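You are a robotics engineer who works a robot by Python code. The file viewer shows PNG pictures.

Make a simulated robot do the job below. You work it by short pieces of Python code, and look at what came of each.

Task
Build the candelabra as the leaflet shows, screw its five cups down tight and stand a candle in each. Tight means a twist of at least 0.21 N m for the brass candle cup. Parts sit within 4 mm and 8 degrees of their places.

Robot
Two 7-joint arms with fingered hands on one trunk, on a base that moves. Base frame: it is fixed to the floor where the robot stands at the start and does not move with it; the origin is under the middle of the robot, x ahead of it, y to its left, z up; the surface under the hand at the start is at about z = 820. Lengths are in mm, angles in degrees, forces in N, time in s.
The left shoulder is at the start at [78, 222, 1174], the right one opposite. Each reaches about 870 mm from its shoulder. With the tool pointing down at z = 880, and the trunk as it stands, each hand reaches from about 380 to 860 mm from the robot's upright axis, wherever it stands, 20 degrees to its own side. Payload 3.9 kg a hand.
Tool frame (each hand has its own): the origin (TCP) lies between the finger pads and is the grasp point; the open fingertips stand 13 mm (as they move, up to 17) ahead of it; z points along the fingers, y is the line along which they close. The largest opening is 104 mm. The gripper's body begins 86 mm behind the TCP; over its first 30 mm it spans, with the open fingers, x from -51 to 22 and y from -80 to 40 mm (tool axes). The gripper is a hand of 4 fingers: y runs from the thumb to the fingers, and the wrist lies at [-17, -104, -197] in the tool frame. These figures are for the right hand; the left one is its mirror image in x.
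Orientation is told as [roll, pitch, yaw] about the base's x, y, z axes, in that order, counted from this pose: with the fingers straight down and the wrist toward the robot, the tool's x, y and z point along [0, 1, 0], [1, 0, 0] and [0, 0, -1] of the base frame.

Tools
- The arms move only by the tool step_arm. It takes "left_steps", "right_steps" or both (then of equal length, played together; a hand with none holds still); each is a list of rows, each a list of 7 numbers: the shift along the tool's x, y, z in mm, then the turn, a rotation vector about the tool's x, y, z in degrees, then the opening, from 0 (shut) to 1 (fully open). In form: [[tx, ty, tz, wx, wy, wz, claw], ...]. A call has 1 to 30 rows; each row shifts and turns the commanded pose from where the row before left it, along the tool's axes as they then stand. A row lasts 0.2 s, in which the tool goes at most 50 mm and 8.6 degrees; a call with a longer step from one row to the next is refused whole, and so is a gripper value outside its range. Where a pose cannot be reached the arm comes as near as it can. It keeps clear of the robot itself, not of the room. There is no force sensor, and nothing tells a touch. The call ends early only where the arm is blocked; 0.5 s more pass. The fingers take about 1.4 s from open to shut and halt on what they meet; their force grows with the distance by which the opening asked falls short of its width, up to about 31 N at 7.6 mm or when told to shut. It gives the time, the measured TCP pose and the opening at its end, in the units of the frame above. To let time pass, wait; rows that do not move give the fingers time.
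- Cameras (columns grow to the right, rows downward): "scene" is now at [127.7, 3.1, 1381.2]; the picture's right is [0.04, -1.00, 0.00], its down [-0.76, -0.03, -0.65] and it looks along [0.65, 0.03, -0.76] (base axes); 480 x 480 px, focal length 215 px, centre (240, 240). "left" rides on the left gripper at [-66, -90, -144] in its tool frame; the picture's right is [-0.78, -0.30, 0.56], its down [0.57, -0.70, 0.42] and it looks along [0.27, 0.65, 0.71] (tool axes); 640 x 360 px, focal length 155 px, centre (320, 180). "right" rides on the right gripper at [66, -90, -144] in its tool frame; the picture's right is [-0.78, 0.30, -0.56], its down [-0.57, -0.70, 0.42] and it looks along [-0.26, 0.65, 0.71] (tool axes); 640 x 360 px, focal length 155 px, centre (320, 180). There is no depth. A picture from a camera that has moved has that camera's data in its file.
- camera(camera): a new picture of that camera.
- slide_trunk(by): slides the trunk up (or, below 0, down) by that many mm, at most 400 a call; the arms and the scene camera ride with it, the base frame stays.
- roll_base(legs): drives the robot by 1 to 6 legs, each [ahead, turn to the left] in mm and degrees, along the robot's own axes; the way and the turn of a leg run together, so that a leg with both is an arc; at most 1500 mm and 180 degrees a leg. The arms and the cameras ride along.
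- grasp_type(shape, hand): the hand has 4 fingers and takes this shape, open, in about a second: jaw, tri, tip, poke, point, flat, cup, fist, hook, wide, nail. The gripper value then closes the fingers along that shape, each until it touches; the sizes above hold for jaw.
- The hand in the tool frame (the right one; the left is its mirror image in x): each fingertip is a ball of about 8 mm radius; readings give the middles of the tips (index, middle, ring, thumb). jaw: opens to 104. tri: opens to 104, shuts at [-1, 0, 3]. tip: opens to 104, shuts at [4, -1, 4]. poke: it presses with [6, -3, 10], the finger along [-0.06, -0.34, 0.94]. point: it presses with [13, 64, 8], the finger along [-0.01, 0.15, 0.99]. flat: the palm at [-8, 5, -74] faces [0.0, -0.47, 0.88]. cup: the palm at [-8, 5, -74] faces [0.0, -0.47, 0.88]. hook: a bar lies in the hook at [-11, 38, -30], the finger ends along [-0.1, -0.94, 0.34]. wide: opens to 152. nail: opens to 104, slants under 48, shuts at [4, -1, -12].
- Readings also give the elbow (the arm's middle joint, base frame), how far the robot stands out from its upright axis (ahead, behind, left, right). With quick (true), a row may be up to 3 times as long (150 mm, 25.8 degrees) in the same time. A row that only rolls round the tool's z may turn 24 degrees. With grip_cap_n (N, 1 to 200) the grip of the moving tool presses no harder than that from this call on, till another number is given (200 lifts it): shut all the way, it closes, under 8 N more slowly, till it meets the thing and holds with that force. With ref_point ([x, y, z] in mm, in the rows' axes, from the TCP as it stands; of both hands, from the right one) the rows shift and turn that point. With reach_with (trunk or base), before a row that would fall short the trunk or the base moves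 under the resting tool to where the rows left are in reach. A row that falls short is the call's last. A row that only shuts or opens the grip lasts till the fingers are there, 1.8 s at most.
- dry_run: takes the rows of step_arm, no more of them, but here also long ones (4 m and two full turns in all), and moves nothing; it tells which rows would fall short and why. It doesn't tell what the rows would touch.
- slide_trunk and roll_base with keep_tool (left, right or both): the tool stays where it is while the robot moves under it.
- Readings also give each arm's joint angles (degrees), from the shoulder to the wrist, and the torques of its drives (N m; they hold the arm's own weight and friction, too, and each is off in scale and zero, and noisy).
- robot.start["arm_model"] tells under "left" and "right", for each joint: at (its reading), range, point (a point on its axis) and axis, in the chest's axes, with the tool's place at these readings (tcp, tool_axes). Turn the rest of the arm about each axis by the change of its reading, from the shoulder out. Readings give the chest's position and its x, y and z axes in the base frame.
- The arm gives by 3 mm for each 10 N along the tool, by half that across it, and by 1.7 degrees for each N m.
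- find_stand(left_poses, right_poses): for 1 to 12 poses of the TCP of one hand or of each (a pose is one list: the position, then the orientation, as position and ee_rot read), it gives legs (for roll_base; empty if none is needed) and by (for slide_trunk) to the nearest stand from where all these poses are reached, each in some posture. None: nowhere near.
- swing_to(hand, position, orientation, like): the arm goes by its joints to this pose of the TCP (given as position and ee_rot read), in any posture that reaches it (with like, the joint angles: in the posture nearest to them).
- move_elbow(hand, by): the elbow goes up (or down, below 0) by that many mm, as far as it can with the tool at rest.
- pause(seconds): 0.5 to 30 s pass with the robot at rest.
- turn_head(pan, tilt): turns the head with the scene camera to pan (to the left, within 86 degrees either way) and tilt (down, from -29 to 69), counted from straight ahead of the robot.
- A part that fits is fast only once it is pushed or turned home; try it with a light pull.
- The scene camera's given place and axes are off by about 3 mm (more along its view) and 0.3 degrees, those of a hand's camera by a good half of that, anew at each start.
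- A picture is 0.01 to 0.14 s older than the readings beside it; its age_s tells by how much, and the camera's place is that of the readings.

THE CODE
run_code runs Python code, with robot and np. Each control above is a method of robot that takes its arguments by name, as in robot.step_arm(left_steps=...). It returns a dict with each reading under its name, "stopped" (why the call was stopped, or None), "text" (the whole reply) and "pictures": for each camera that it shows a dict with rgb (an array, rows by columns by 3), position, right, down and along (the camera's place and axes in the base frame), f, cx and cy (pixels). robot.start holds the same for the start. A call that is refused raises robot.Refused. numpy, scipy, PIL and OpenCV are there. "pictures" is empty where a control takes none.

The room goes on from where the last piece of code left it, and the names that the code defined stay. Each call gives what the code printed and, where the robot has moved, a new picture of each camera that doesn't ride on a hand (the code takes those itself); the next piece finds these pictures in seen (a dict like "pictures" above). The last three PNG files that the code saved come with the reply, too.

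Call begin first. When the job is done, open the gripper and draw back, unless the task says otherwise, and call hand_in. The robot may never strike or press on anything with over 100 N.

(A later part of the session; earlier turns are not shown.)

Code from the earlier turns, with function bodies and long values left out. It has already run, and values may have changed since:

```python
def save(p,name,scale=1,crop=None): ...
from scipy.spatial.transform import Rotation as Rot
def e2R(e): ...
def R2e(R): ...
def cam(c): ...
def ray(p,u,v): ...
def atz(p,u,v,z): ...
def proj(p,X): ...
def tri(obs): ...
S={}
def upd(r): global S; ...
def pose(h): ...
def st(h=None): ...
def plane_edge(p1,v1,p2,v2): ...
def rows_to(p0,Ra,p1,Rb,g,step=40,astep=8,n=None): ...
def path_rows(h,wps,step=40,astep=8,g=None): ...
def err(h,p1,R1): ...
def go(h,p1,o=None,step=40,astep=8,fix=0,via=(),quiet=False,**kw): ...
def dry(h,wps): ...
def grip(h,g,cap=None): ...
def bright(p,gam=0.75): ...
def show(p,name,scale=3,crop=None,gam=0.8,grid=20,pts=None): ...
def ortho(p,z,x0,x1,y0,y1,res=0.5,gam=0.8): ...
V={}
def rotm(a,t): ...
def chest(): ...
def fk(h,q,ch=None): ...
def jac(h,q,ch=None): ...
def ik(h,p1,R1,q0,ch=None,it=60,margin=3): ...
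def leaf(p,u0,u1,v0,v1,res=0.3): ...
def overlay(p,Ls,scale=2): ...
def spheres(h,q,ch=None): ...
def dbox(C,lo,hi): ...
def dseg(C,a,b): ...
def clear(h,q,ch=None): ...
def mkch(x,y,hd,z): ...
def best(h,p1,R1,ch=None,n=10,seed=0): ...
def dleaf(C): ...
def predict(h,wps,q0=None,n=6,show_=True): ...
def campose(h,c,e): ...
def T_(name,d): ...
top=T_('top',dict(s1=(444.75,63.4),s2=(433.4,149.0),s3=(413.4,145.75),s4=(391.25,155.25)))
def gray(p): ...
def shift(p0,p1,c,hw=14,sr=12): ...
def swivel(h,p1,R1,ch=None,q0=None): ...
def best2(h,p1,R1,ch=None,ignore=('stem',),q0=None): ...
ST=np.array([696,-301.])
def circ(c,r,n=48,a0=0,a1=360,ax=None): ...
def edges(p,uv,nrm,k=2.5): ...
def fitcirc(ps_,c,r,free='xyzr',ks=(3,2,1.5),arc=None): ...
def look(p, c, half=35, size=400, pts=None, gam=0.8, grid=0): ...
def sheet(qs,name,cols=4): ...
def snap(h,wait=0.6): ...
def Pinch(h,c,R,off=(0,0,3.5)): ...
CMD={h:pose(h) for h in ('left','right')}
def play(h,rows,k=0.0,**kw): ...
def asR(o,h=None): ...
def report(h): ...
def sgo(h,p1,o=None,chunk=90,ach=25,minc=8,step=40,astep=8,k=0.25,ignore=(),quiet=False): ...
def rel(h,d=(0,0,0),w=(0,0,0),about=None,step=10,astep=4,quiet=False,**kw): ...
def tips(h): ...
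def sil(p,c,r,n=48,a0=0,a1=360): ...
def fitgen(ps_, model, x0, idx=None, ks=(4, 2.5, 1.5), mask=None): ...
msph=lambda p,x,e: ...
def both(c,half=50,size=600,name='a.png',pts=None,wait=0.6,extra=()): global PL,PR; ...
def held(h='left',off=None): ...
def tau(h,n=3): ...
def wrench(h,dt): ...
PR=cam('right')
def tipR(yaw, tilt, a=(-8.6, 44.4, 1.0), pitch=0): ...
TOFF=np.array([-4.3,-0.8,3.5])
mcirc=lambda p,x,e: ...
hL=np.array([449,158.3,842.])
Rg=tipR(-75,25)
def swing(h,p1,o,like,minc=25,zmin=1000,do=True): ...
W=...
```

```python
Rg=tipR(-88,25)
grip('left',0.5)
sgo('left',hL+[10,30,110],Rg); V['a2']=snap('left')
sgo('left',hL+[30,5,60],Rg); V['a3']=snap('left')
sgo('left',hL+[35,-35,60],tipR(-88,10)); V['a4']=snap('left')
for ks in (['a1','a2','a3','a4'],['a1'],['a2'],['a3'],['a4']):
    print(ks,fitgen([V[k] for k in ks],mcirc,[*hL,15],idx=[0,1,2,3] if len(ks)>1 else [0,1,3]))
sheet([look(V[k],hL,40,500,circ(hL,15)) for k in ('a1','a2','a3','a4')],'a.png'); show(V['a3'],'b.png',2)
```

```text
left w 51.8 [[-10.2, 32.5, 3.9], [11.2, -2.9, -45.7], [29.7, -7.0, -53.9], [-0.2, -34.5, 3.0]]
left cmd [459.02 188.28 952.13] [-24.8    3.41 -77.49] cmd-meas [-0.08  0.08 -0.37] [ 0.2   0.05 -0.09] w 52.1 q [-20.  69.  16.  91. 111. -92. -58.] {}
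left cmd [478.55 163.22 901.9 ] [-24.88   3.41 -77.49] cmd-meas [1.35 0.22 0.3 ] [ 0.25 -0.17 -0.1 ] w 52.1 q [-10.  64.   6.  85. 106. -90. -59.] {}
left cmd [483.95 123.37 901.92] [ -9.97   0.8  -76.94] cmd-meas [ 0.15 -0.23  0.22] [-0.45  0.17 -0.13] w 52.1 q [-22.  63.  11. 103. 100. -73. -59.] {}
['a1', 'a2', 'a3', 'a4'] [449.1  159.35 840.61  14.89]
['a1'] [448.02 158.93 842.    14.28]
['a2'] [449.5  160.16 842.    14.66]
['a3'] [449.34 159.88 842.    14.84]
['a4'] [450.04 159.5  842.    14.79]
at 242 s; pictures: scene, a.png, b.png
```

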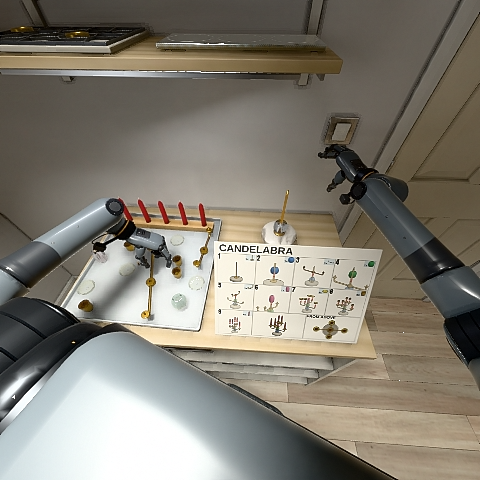

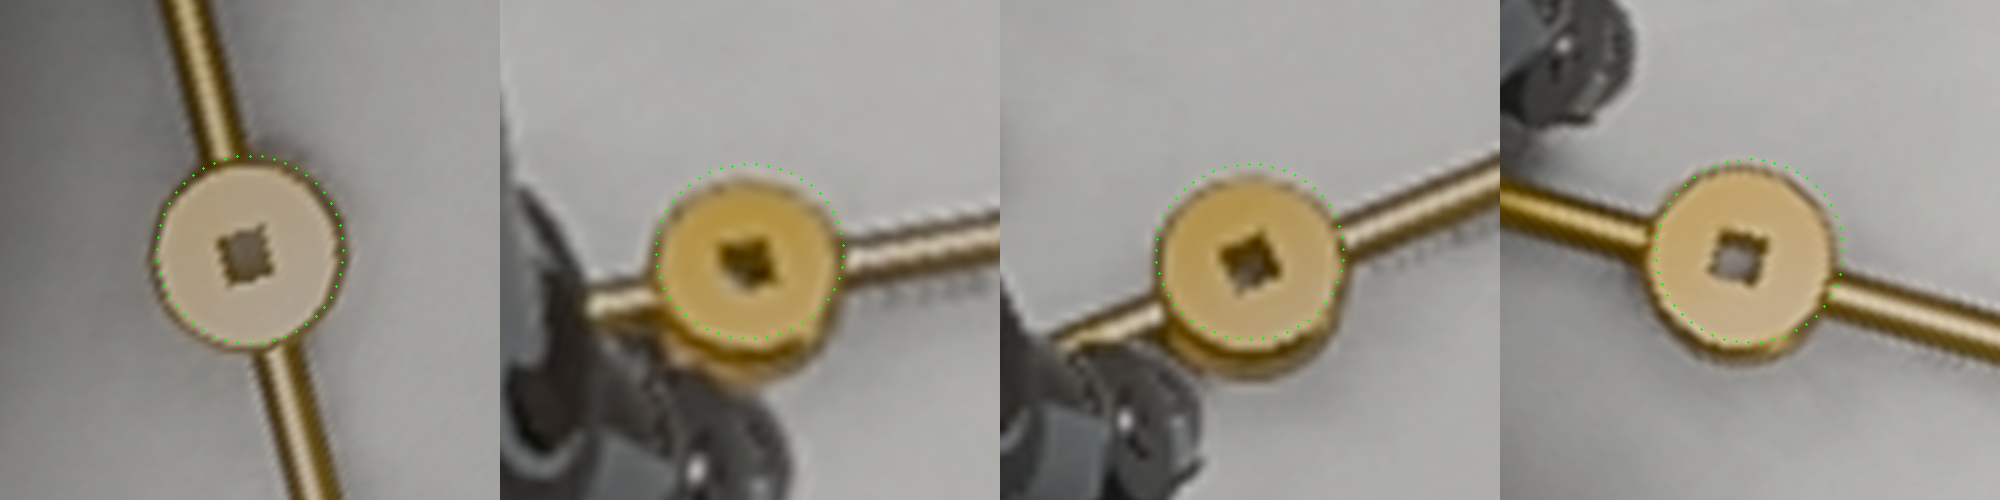

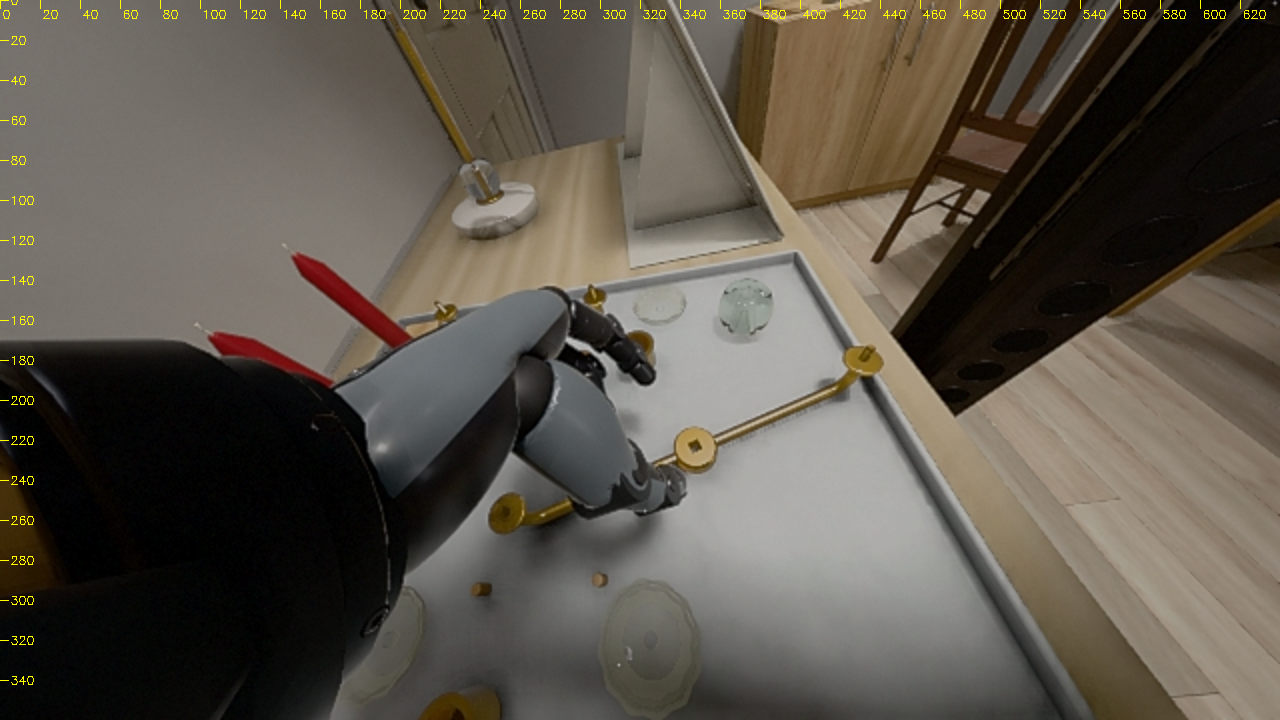

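```python
hL=np.array([449.2,159.3,840.8])
def tau(h,n=2):
    T=[]
    for i in range(n):
        upd(robot.pause(seconds=0.5));T.append(S[h+'_joint torques'])
    return np.mean(T,0)
def touch(h,dmax,step=1.5,fmax=2.5,d=(0,0,-1),t0=None,verbose=True):
    d=np.array(d,float);t0=tau(h) if t0 is None else t0;s=0
    while s<dmax-1e-6:
        ds=min(step,dmax-s);rel(h,d*ds,quiet=True);s+=ds;F=wrench(h,tau(h)-t0)
        if verbose: print('  z',CMD[h][0][2].round(1),pose(h)[0][2],'F',F)
        if -F@d>fmax: return True,t0
    return False,t0
pg=Pinch('left',[hL[0],hL[1],836],Rg,TOFF)
sgo('left',pg+[0,0,45],Rg,quiet=True); sgo('left',pg+[0,0,14],Rg,step=10,k=0.4); rel('left',(0,0,-7),step=4)
hit,t0=touch('left',10,1.5,2.0); print(tips('left'))
V['a5']=snap('left'); show(V['a5'],'b.png',4,(220,130,440,310),pts=np.vstack([circ(hL,15),tips('left')]))
```

```text
left cmd [454.94 159.56 851.31] [-24.8    3.41 -77.47] cmd-meas [-0.46  0.06  0.01] [ 0.1   0.02 -0.07] w 52.1 q [-12.  61.   2.  84. 103. -85. -63.] {}
left cmd [454.94 159.56 844.31] [-24.8    3.41 -77.47] cmd-meas [-0.36 -0.54 -0.19] [-0.11  0.08 -0.27] w 52.1 q [-11.  60.   1.  83. 102. -85. -64.] {}
  z 842.8 842.6 F [0.07 0.27 0.5 ]
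  z 841.3 842.6 F [0.01 0.2  0.36]
  z 839.8 839.6 F [-0.01  0.22  0.27]
  z 838.3 839.0 F [-0.04  0.34  0.26]
  z 836.8 837.6 F [-0.66 -0.16  2.97]
[[452.35 125.02 836.41]
 [484.17 166.21 874.65]
 [503.03 174.63 874.67]
 [446.96 192.55 836.94]]
at 254 s; pictures: scene, b.png
```

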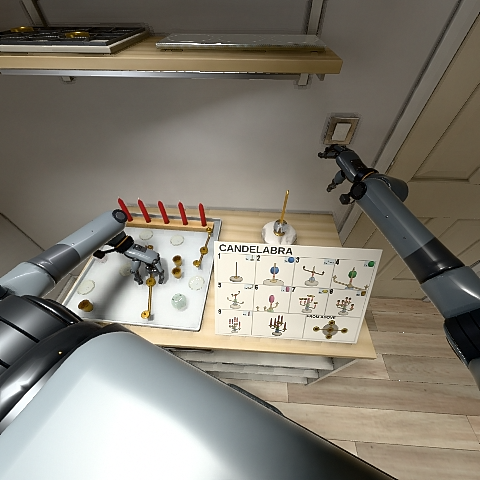

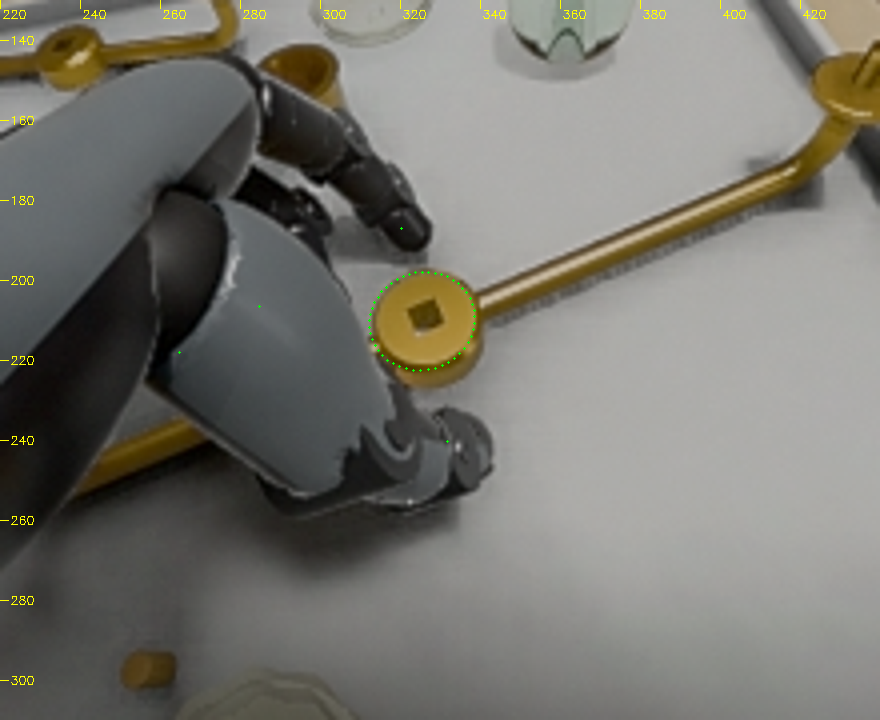

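```python
rel('left',(0,0,2.0),quiet=True); V['a5']=snap('left')
grip('left',0.34,cap=10); grip('left',0.0,cap=10); V['a6']=snap('left'); grip('left',0.0,cap=31); V['a7']=snap('left'); print(tips('left')); Pg=pose('left'); Cg=CMD['left']
rel('left',(0,0,6),step=3,quiet=True); rel('left',(0,0,24),step=8); V['a8']=snap('left'); print(S['left_fingertips'])
sheet([show(V[k],None,4,(220,130,460,290)) for k in ('a5','a6','a7','a8')],'a.png',2)
```

```text
left w 35.1 [[-9.8, 24.1, 3.8], [10.7, -3.7, -46.0], [29.7, -7.0, -53.9], [0.7, -25.9, 2.7]]
left w 22.2 [[-8.3, 17.9, 4.3], [11.1, -3.7, -52.0], [29.6, -6.9, -59.1], [0.6, -19.5, 3.1]]
left w 19.4 [[-8.4, 16.2, 4.3], [11.1, -3.0, -57.4], [30.3, -4.7, -64.1], [5.7, -15.7, 2.4]]
[[449.1  143.23 838.47]
 [488.12 168.19 887.56]
 [507.52 174.24 885.77]
 [454.77 176.48 837.87]]
left cmd [454.94 159.56 868.81] [-24.8    3.41 -77.47] cmd-meas [-0.76 -0.04  1.21] [-0.11  0.08  0.33] w 18.1 q [-14.  62.   4.  87. 104. -86. -62.] {}
[[-8.4, 16.2, 4.3], [11.1, -3.0, -57.4], [30.4, -5.0, -65.0], [-0.9, -16.6, 3.0]]
at 262 s; pictures: scene, a.png
```

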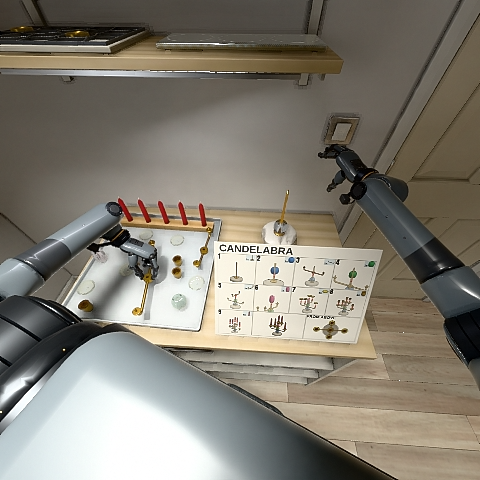

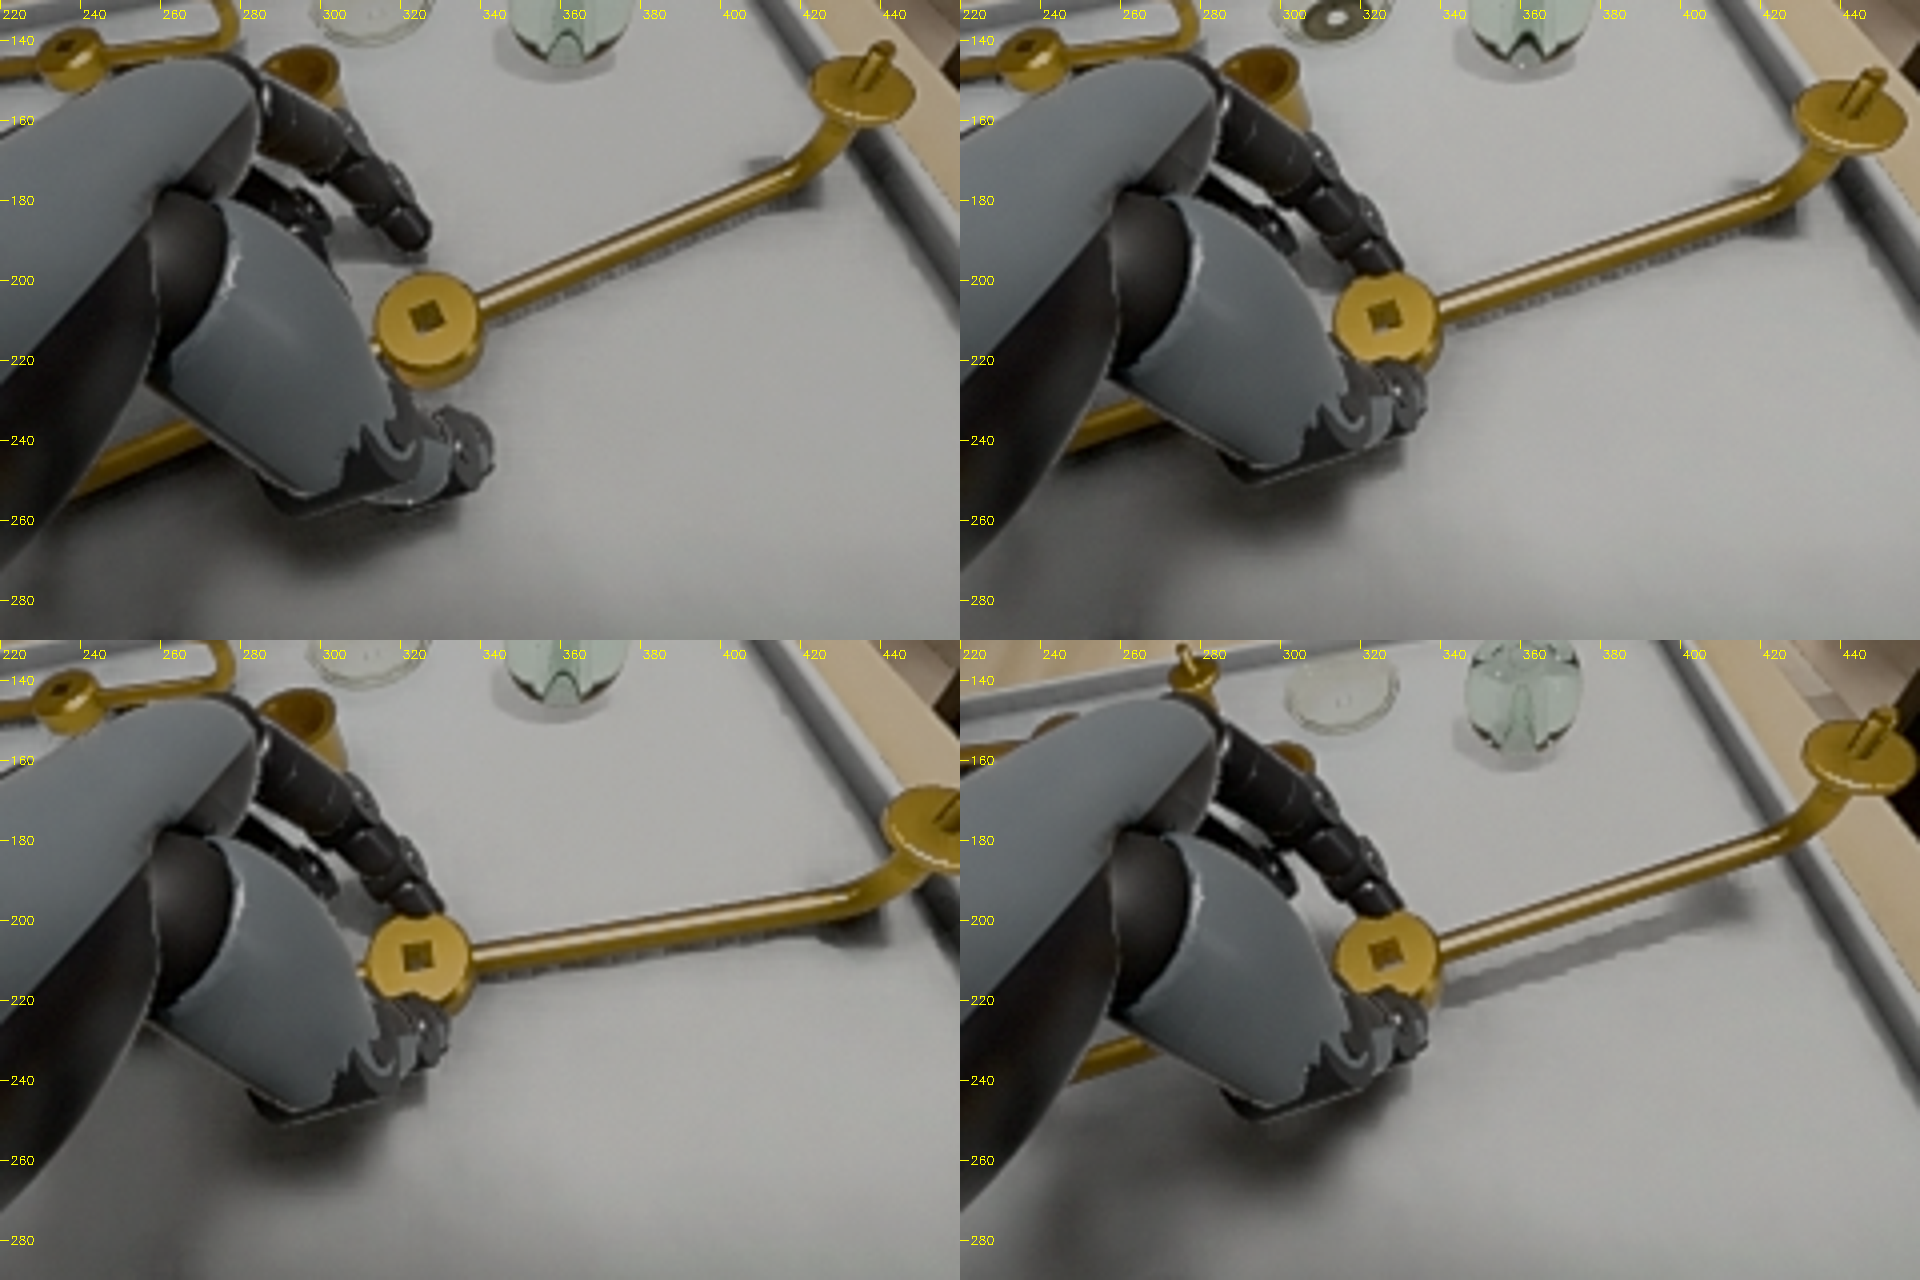

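```python
p0=snap('left')
for i in range(6):
    p=snap('left',0.5); print(S['left_grip_width'],S['left_fingertips'][0],S['left_fingertips'][3],shift(p0,p,(445,160),16,20),shift(p0,p,(327,208),8,8))
show(p,'a.png',4,(220,100,500,300))
```

```text
18.4 [-8.4, 16.2, 4.3] [-0.9, -16.6, 3.0] [0.02 0.1 ] [0.01 0.03]
18.4 [-8.4, 16.2, 4.3] [-0.9, -16.6, 3.0] [0.02 0.07] [0.01 0.04]
18.4 [-8.4, 16.2, 4.3] [-0.9, -16.6, 3.0] [0.02 0.08] [0.02 0.03]
18.4 [-8.4, 16.2, 4.3] [-0.9, -16.6, 3.0] [0.02 0.08] [0.01 0.03]
18.4 [-8.4, 16.2, 4.3] [-0.9, -16.6, 3.0] [0.02 0.08] [0.   0.03]
18.3 [-8.4, 16.2, 4.3] [0.9, -17.4, 2.3] [0.68 0.99] [-0.18  0.1 ]
at 266 s; pictures: scene, a.png
```

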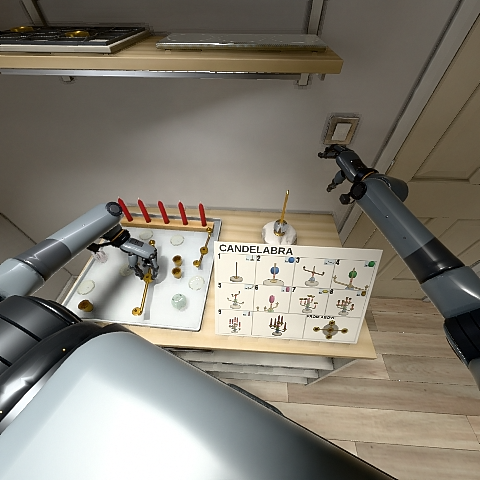

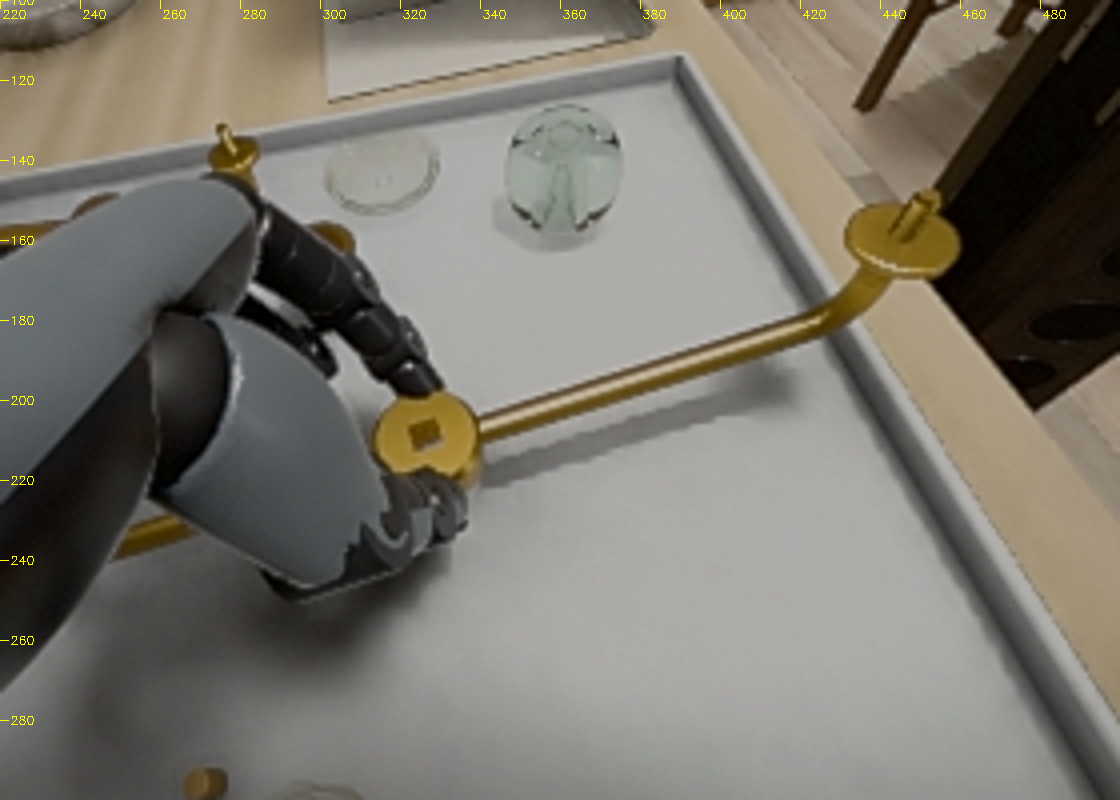

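```python
grip('left',0.0,cap=20); p0=snap('left')
p1,R1=campose('right',(520,-480,1175),(0,-45,10)); print(p1); sgo('right',p1,R1)
for i in range(3):
    p=snap('left',1); print(S['left_grip_width'],S['left_fingertips'][0],S['left_fingertips'][3],shift(p0,p,(445,160),16,20),shift(p0,p,(327,208),8,8))
for k in ('a3','a4','a5'): print(k,fitgen([V[k]],mcirc,[324.7,125.4,866,12.1],idx=[0,1,3]))
dA=fitgen([V[k] for k in ('a3','a4','a5')],mcirc,[324.7,125.4,866,12.1]); dB=fitgen([V[k] for k in ('a1','a3','l1','l6')],mcirc,[573.7,192.5,866,12.1]); print(dA,dB,np.linalg.norm(dA[:2]-dB[:2])/2,np.degrees(np.arctan2(*(dB-dA)[1::-1])))
sheet([look(V[k],dA[:3],30,400,circ(dA[:3],dA[3])) for k in ('a3','a4','a5')]+[look(cam('right'),top,60,400)],'a.png')
```

```text
left w 18.6 [[-8.4, 16.2, 4.3], [11.1, -3.0, -57.4], [30.4, -5.0, -65.0], [-2.0, -17.8, 3.1]]
[ 694.41 -516.26 1136.82]
right cmd [ 694.26 -516.37 1136.69] [  0.08 -44.98   9.97] cmd-meas [0.46 0.33 0.39] [-0.14 -0.1  -0.08] w 103.0 q [ 44.  27. -29.  80.  39. -23.   5.] {}
20.0 [-8.4, 16.2, 4.3] [0.2, -18.1, 3.9] [3.81 5.42] [-0.41  0.34]
20.0 [-8.4, 16.2, 4.3] [0.2, -18.1, 3.9] [3.86 5.3 ] [-0.43  0.36]
20.0 [-8.4, 16.2, 4.3] [0.2, -18.1, 3.9] [3.85 5.32] [-0.43  0.35]
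a3 [323.06 126.1  866.    12.54]
a4 [323.5  126.05 866.    12.14]
a5 [323.04 123.87 866.    12.34]
[325.39 127.37 869.34  12.05] [573.41 192.55 867.5   12.04] 128.21824570069046 14.72323658475498
at 273 s; pictures: scene, a.png
```

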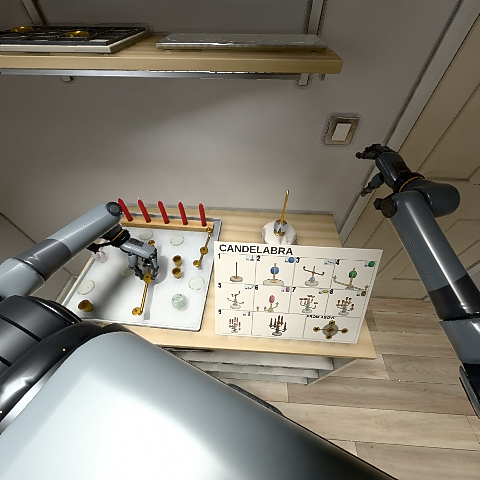

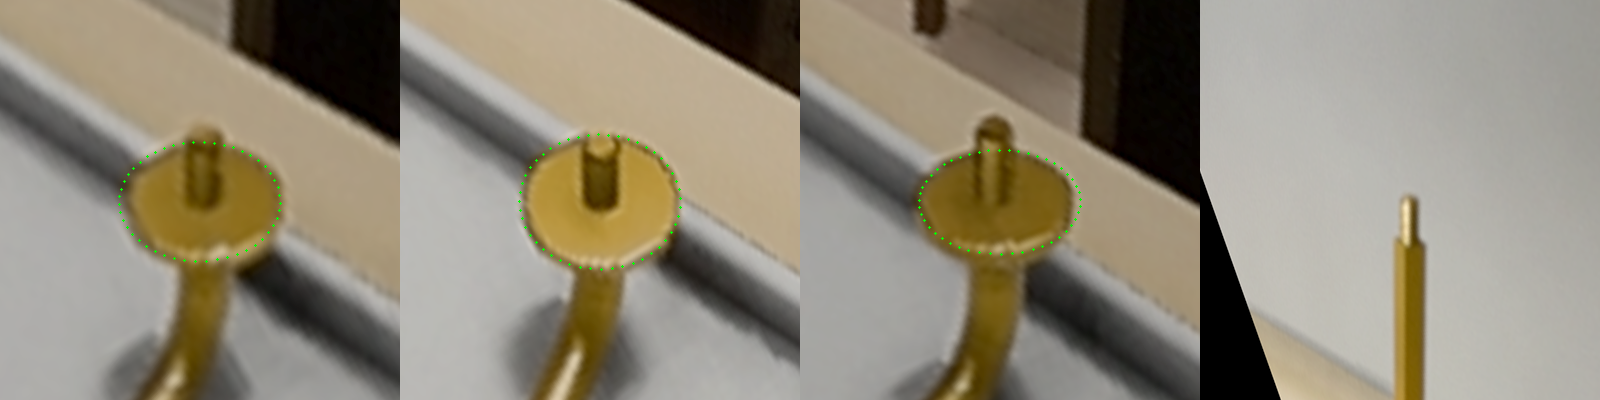

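```python
HUBT=Cg[1].T@(hL-Cg[0]); print('hub top in tool',HUBT)
def armpose(p,L,guess,H=27.2,h='left'):
    P,R=pose(h); hub=P+R@HUBT
    x=fitgen([p],mcirc,[*hub,14.5],idx=[0,1],ks=(2.5,1.5),mask=lambda p,uv:((uv[:,1]<213)&(uv[:,0]>314))*1.0); hub2=x[:3]
    u0,v0=guess; d=ray(p,u0,v0); o=p['position']-hub2; b=o@d; t=-b+np.sqrt(b*b-(o@o-L*L-H*H)); D=p['position']+t*d
    x=fitgen([p],mcirc,[*D,12.05],idx=[0,1,3],ks=(6,4,2.5,1.5)); d=x[:3]-p['position'];d/=np.linalg.norm(d); b=o@d; t=-b+np.sqrt(b*b-(o@o-L*L-H*H)); D=p['position']+t*d
    v=D-hub2; yaw=np.degrees(np.arctan2(v[1],v[0])); tilt=np.degrees(np.arctan2(v[2],np.hypot(v[0],v[1]))-np.arctan2(H,L))
    print('hub',hub2,'shift',hub2-hub,'disc',D,'r',x[3],'yaw',yaw.round(1),'tilt',tilt.round(1),'px',proj(p,D)); return hub2,D,yaw,tilt
p=snap('left'); hb,D,yw,tl=armpose(p,128.5,(449,165))
sgo('left',[470,160,1000],None,step=25,quiet=True)
Rp=tipR(-88+(252-yw%360),25); print(R2e(Rp))
sgo('left',[540,130,1100],tipR(-60,25),step=25,astep=4,quiet=True)
sgo('left',[660,-80,1105],Rp,step=25,astep=4)
r=upd(robot.move_elbow(hand='left',by=50)); st('left')
sgo('left',Pinch('left',[*ST,1062+14+16],Rp,HUBT),Rp,step=20)
qs=both([*ST,1075],50,700); hb,D,yw,tl=armpose(PL,128.5,proj(p,D)); show(PL,'b.png',4,(220,100,500,300),pts=np.vstack([circ(hb,14.5),circ(D,12)]))
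show(PR,'c.png',3,(0,60,400,360))
```

```text
hub top in tool [-5.95 -1.11  0.63]
hub [448.39 159.67 869.48] shift [-1.67  0.3   0.  ] disc [321.8  142.29 899.9 ] r 12.366131501999693 yaw -172.2 tilt 1.4 px [444.94 158.8 ]
[-24.8    3.48 -13.34]
left cmd [ 660.02  -80.2  1104.92] [-24.85   3.46 -13.31] cmd-meas [-0.08  0.6   0.22] [ 0.16  0.02 -0.12] w 19.4 q [ 24.  80. -20. 110.  78. -54.  49.] {}
left [ 659.2  -80.3 1102. ] [-25.    3.5 -13.4] w 20.0 q [ 34.8  89.7 -37.3 110.8  84.3 -45.   50.7] el [ 311.2  249.9 1299.1]
t 283.2 chest [-23.0, -159.6, 1285.2] base [-27.8, -158.0, -21.4]
left cmd [ 698.3  -296.07 1089.93] [-24.7    3.48 -13.36] cmd-meas [-0.1   1.03  0.23] [-0.3   0.05  0.06] w 19.4 q [ 58.  52. -52.  90.  59. -57.  66.] {}
hub [ 696.42 -302.11 1091.65] shift [0.41 0.08 0.  ] disc [ 661.92 -426.9  1113.76] r 8.343561038401903 yaw -105.5 tilt -2.3 px [439.94 160.77]
at 288 s; pictures: scene, a.png, b.png, c.png
```

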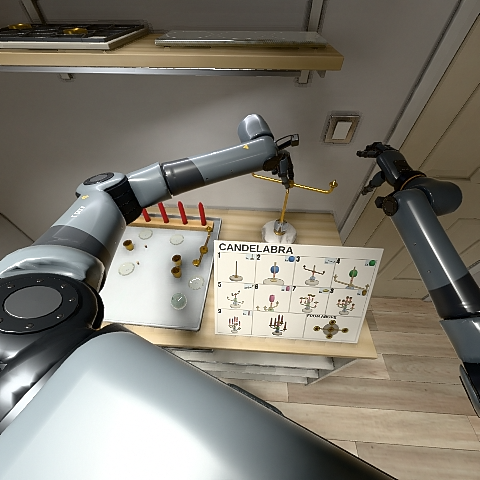

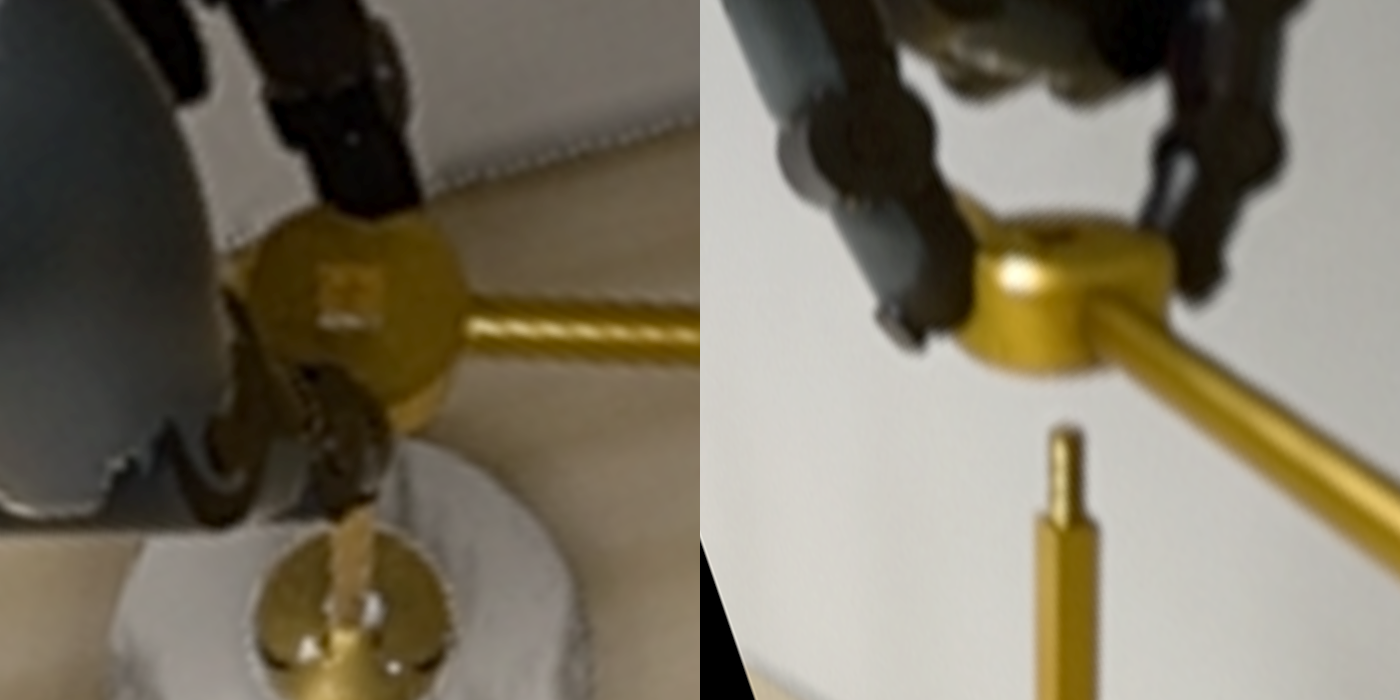

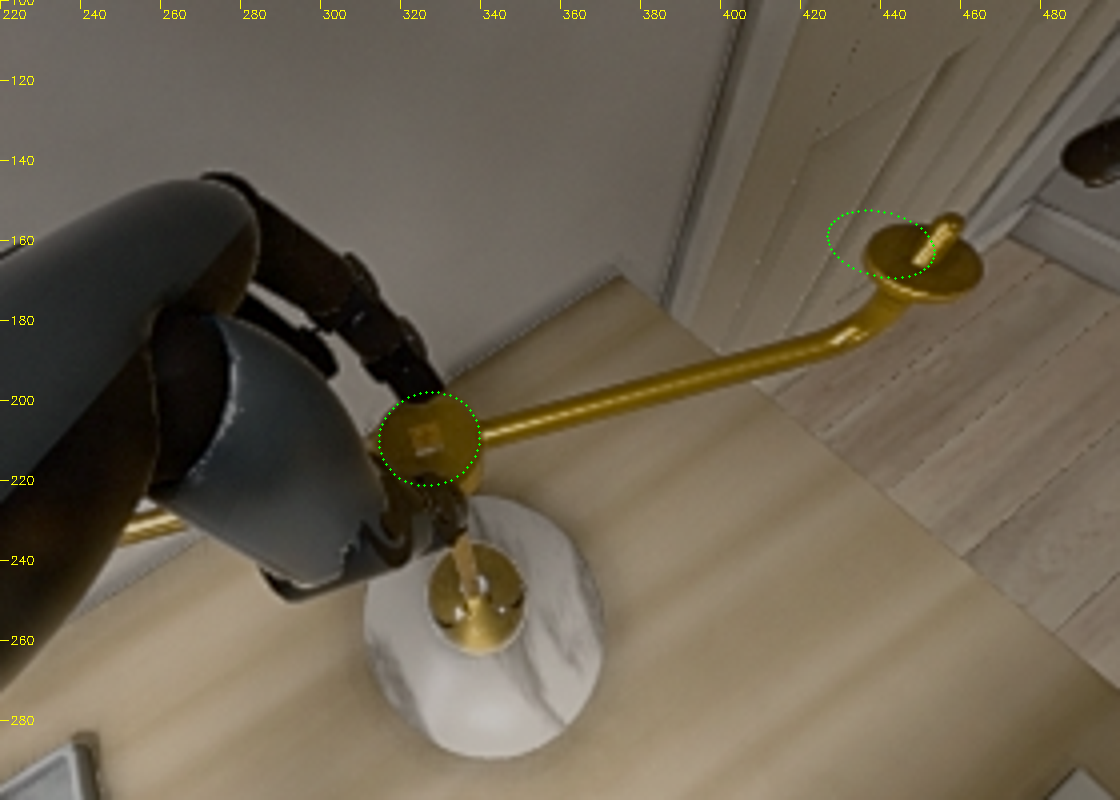

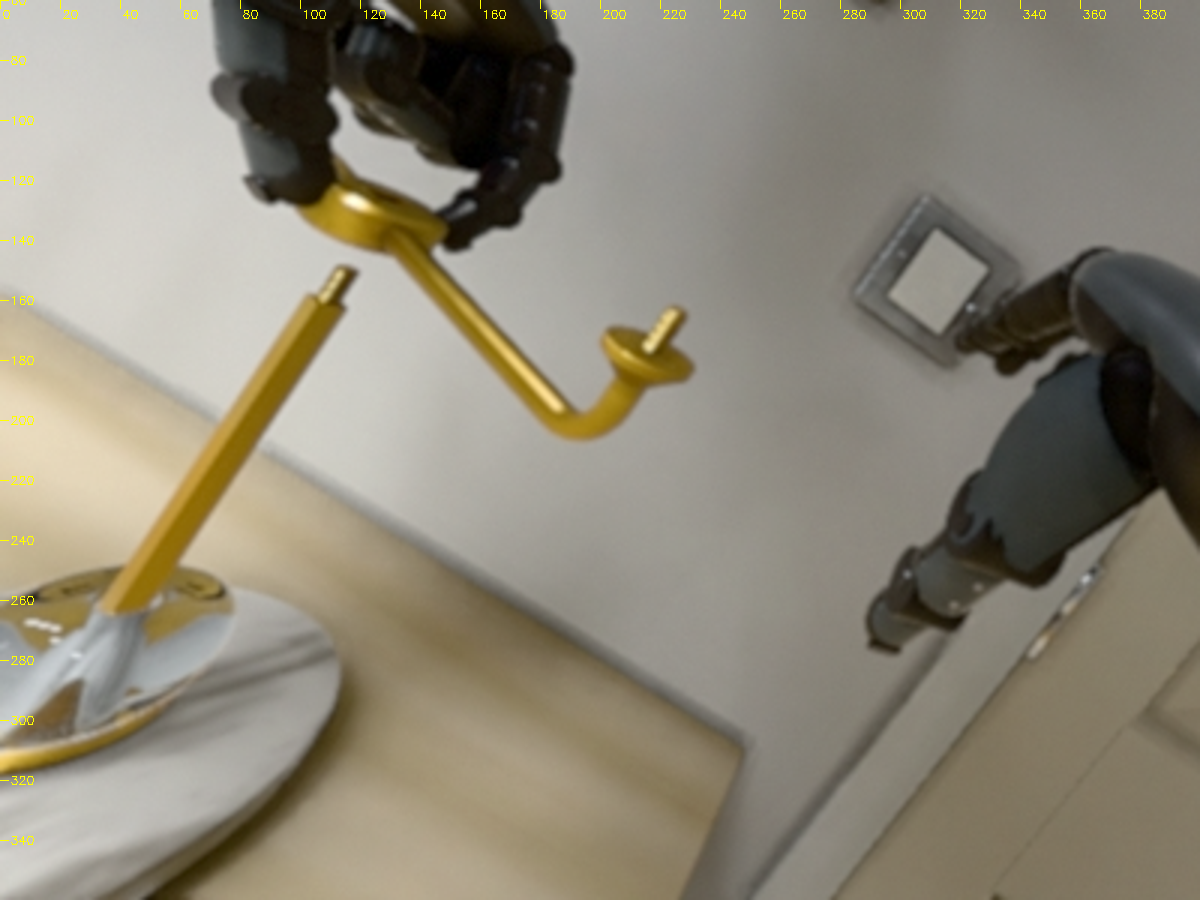

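```python
def shifted(p,X,q,uv):
    # move camera p sideways so that world point X falls on pixel uv of the close-up q
    d=ray(q,*uv);o=np.asarray(X)-p['position'];p2=dict(p);p2['position']=p['position']+(o-d*(o@d));return p2,p2['position']-p['position']
PRc,RO=shifted(PR,top,qs[1],(366,432)); print(RO)
def mv(p,o): p2=dict(p);p2['position']=p['position']+o;return p2
qr=mv(qs[1],RO)
hb,e=tri([(qs[0],349,293),(qr,355,238)]);print('hub',hb,e,'in tool',pose('left')[1].T@(hb-pose('left')[0]))
D,e=tri([(PL,450.5,165),(PRc,217,176.7)]);print('disc',D,e)
Tp,e=tri([(PL,457.5,155),(PRc,225.3,164.3)]);print('tip',Tp,e)
v=D-hb;print(np.linalg.norm(v),np.degrees(np.arctan2(v[1],v[0])),np.degrees(np.arctan2(v[2],np.hypot(*v[:2]))-np.arctan2(27.2,128.5)),Tp-D)
def armpts(hb,Rm,L):
    P=[circ((0,0,0),14.3,36),circ((0,0,-13),15,36),circ((L,0,27.2),12,36),circ((L,0,41),2.7,12),circ((-L,0,27.2),12,36),circ((-L,0,41),2.7,12)]
    P.append(np.array([(x,0,-7) for x in np.arange(-L+15,L-10,6)]));P.append(np.array([(4.4*a,4.4*b,0) for a in(-1,1) for b in(-1,1)]))
    return hb+np.vstack(P)@Rm.T
yw=np.degrees(np.arctan2(v[1],v[0]));tl=np.degrees(np.arctan2(v[2],np.hypot(*v[:2]))-np.arctan2(27.2,128.5))
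Rm=Rot.from_euler('ZYX',[yw,-tl,0],degrees=True).as_matrix();P=armpts(hb,Rm,128.5)
sheet([look(p,c,30,500,P) for c in (hb,D) for p in (PL,PRc)],'a.png')
```

```text
[-1.57  1.63  0.09]
hub [ 695.6  -300.44 1092.37] [array([-2.2 ,  7.26]), array([ 6.38, -3.17])] in tool [-4.76 -1.95 -0.64]
disc [ 650.48 -421.58 1120.34] [array([-0.09,  0.44]), array([ 0.59, -0.12])]
tip [ 650.72 -421.46 1133.31] [array([-0.28,  1.03]), array([ 1.24, -0.29])]
132.2629062530885 -110.4304593129307 0.25871049590869616 [ 0.24  0.12 12.97]
at 288 s; pictures: a.png
```

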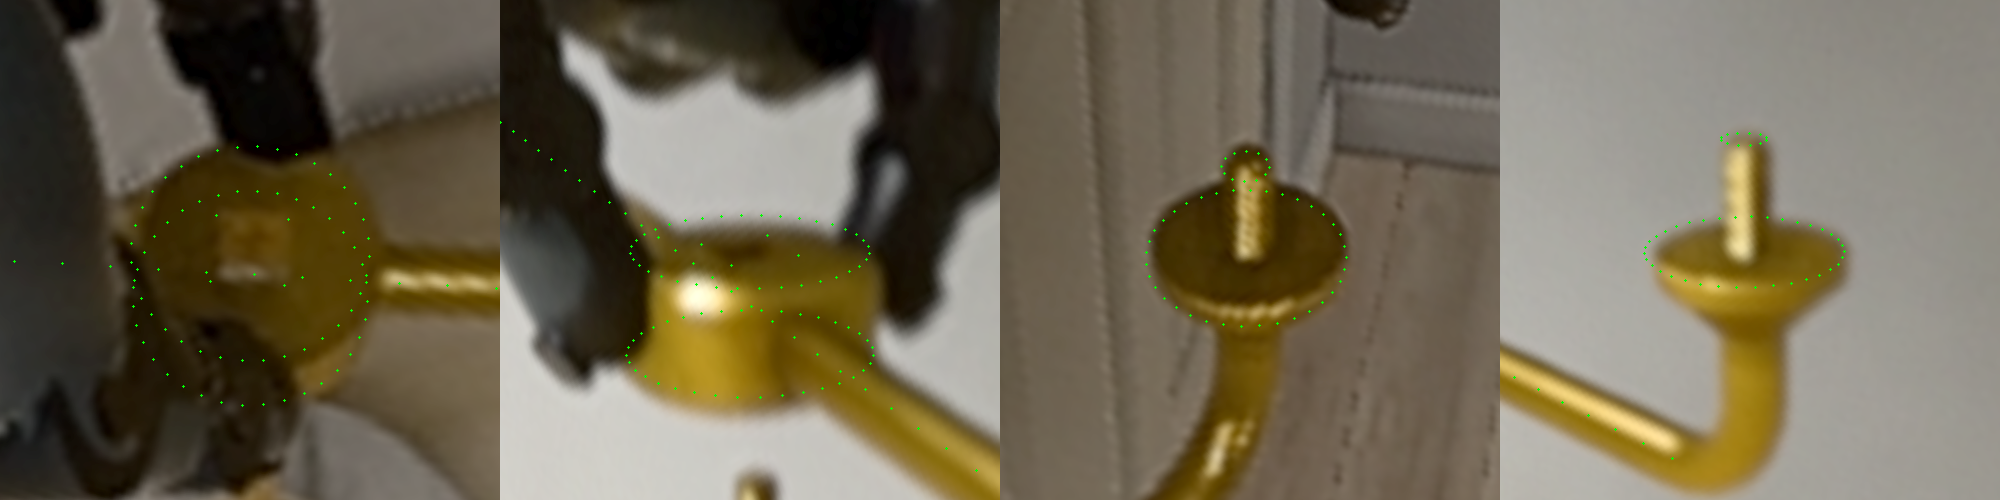

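```python
rel('left',(0,0,-10),w=(0,0,2.4),about=[*ST,1090],step=4); qa=both([*ST,1065],35,500)
hit,t0=touch('left',13,2,2.0); print(hit); qb=both([*ST,1060],35,500)
sheet(qa+qb,'a.png')
```

```text
left cmd [ 698.09 -295.97 1079.93] [-24.7    3.48 -10.96] cmd-meas [0.69 0.63 0.63] [-0.22 -0.08 -0.35] w 19.4 q [ 57.  52. -53.  90.  56. -58.  70.] {}
  z 1077.9 1077.6 F [-0.06  0.18  0.06]
  z 1075.9 1075.0 F [ 0.37  0.03 -0.18]
  z 1073.9 1073.9 F [0.02 0.27 0.07]
  z 1071.9 1072.4 F [ 0.02  0.09 -0.1 ]
  z 1069.9 1069.4 F [-0.05  0.39  0.25]
  z 1067.9 1068.3 F [ 0.32  0.13 -0.15]
  z 1066.9 1065.9 F [ 0.49 -0.08 -0.31]
False
at 302 s; pictures: scene, a.png
```

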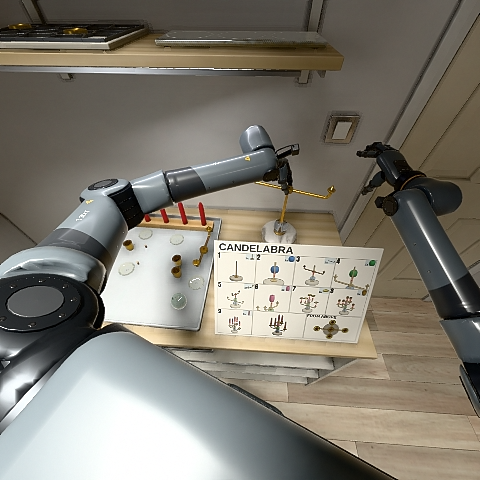

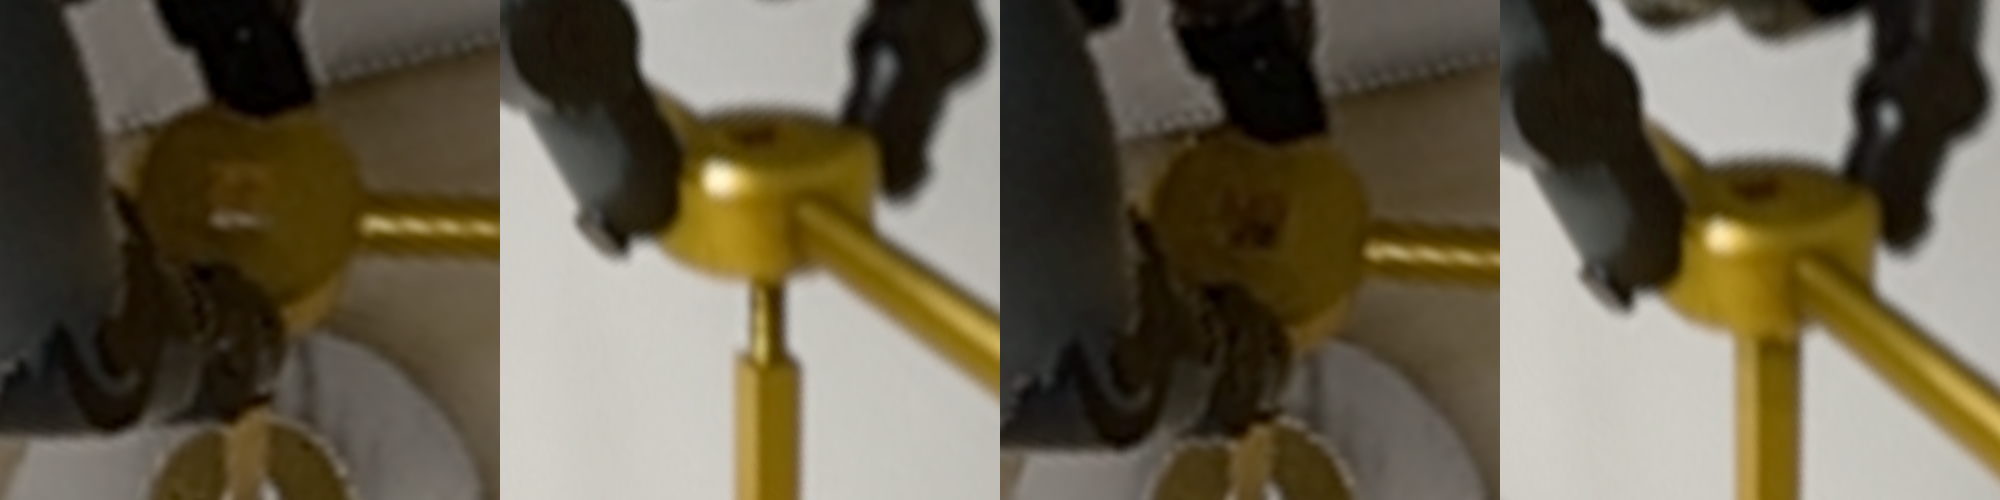

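```python
hit,t0=touch('left',18,1.5,2.0,t0=t0); print(hit); qb=both([*ST,1055],35,600)
```

```text
z 1065.4 1065.0 F [ 0.42 -0.1  -0.26]
  z 1063.9 1063.0 F [ 0.35  0.08 -0.11]
  z 1062.4 1062.3 F [ 0.45 -0.02 -0.26]
  z 1060.9 1061.1 F [0.04 0.17 0.07]
  z 1059.4 1059.1 F [0.48 0.24 0.03]
  z 1057.9 1055.4 F [1.39 0.47 0.45]
  z 1056.4 1056.3 F [ 1.98 -0.08  0.2 ]
  z 1054.9 1053.2 F [ 2.08 -0.48  0.72]
  z 1053.4 1052.4 F [ 1.96 -0.24  0.44]
  z 1051.9 1051.4 F [ 2.1  -0.4   0.63]
  z 1050.4 1050.0 F [ 2.21 -0.15  0.21]
  z 1048.9 1048.4 F [ 1.78  0.   -0.02]
False
at 321 s; pictures: scene, a.png
```

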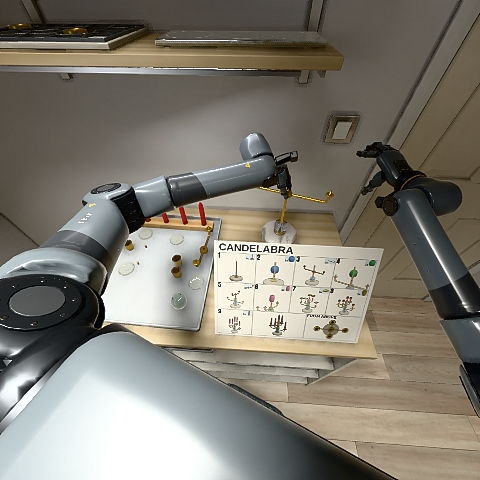

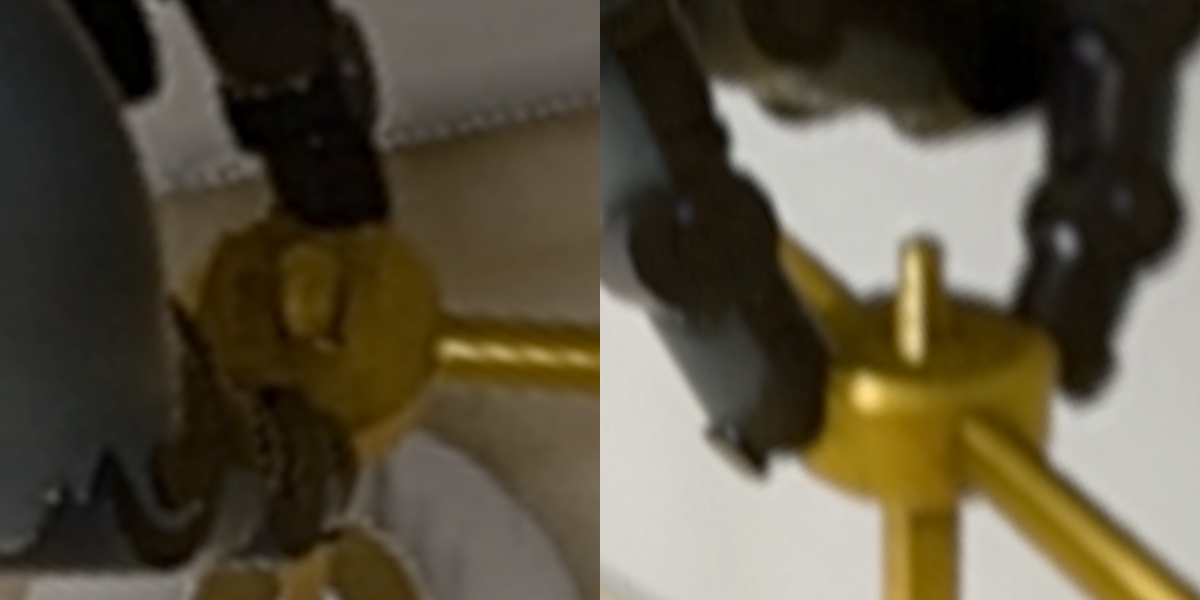

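```python
def slide(h,ztarget,F0,step=10,kc=0.15,fz=3.0,minleaf=12):
    t=tau(h,1);F=np.array(F0,float)
    while CMD[h][0][2]>ztarget+0.01:
        dz=min(step,CMD[h][0][2]-ztarget);lat=np.clip(kc*F[:2],-0.4,0.4)*(np.linalg.norm(F[:2])>1)
        rel(h,(*lat,-dz),step=5,quiet=True);t2=tau(h,1);F=F+wrench(h,t2-t);t=t2
        c=clear(h,S[h+'_joint angles'])['leaf'][0];print('  z',CMD[h][0].round(1),pose(h)[0],'F',F,'leaf',c)
        if F[2]>fz or c<minleaf or np.linalg.norm(F[:2])>5: break
    return F
predict('left',[(CMD['left'][0]+[0,0,dz],None) for dz in (-60,-100,-122)])
F=slide('left',985,(1.9,-0.1,0.2),kc=0.1); qb=both([*ST,1000],70,600)
```

```text
[ 698.09 -295.97  988.93] True [ 52.  47. -57.  84.  49. -49.  70.] {'leaf': (44, 1), 'stem': (10, 4)}
   [ 698.09 -295.97  948.93] True [ 49.  44. -58.  80.  47. -45.  70.] {'leaf': (18, 1), 'stem': (10, 4)}
   [ 698.09 -295.97  926.93] True [ 49.  42. -59.  77.  45. -42.  70.] {'leaf': (6, 1), 'stem': (10, 4)}
  z [ 698.3 -296.  1038.9] [ 699.2 -297.1 1038.6] F [ 1.45 -0.32 -0.71] leaf 79
  z [ 698.4 -296.  1028.9] [ 698.8 -296.9 1028.1] F [ 2.53 -0.23 -1.27] leaf 71
  z [ 698.7 -296.  1018.9] [ 698.6 -297.4 1017.4] F [ 2.35 -0.17 -0.89] leaf 64
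  z [ 698.9 -296.1 1008.9] [ 700.3 -296.7 1008.6] F [ 1.71  0.07 -0.37] leaf 59
  z [ 699.1 -296.   998.9] [ 699.8 -297.7  997.9] F [0.43 0.68 0.17] leaf 52
  z [ 699.1 -296.   988.9] [ 700.3 -295.6  988.1] F [ 1.64  0.22 -1.24] leaf 45
  z [ 699.3 -296.   985. ] [ 698.5 -296.8  985.5] F [ 0.64  0.23 -0.05] leaf 43
at 332 s; pictures: scene, a.png
```

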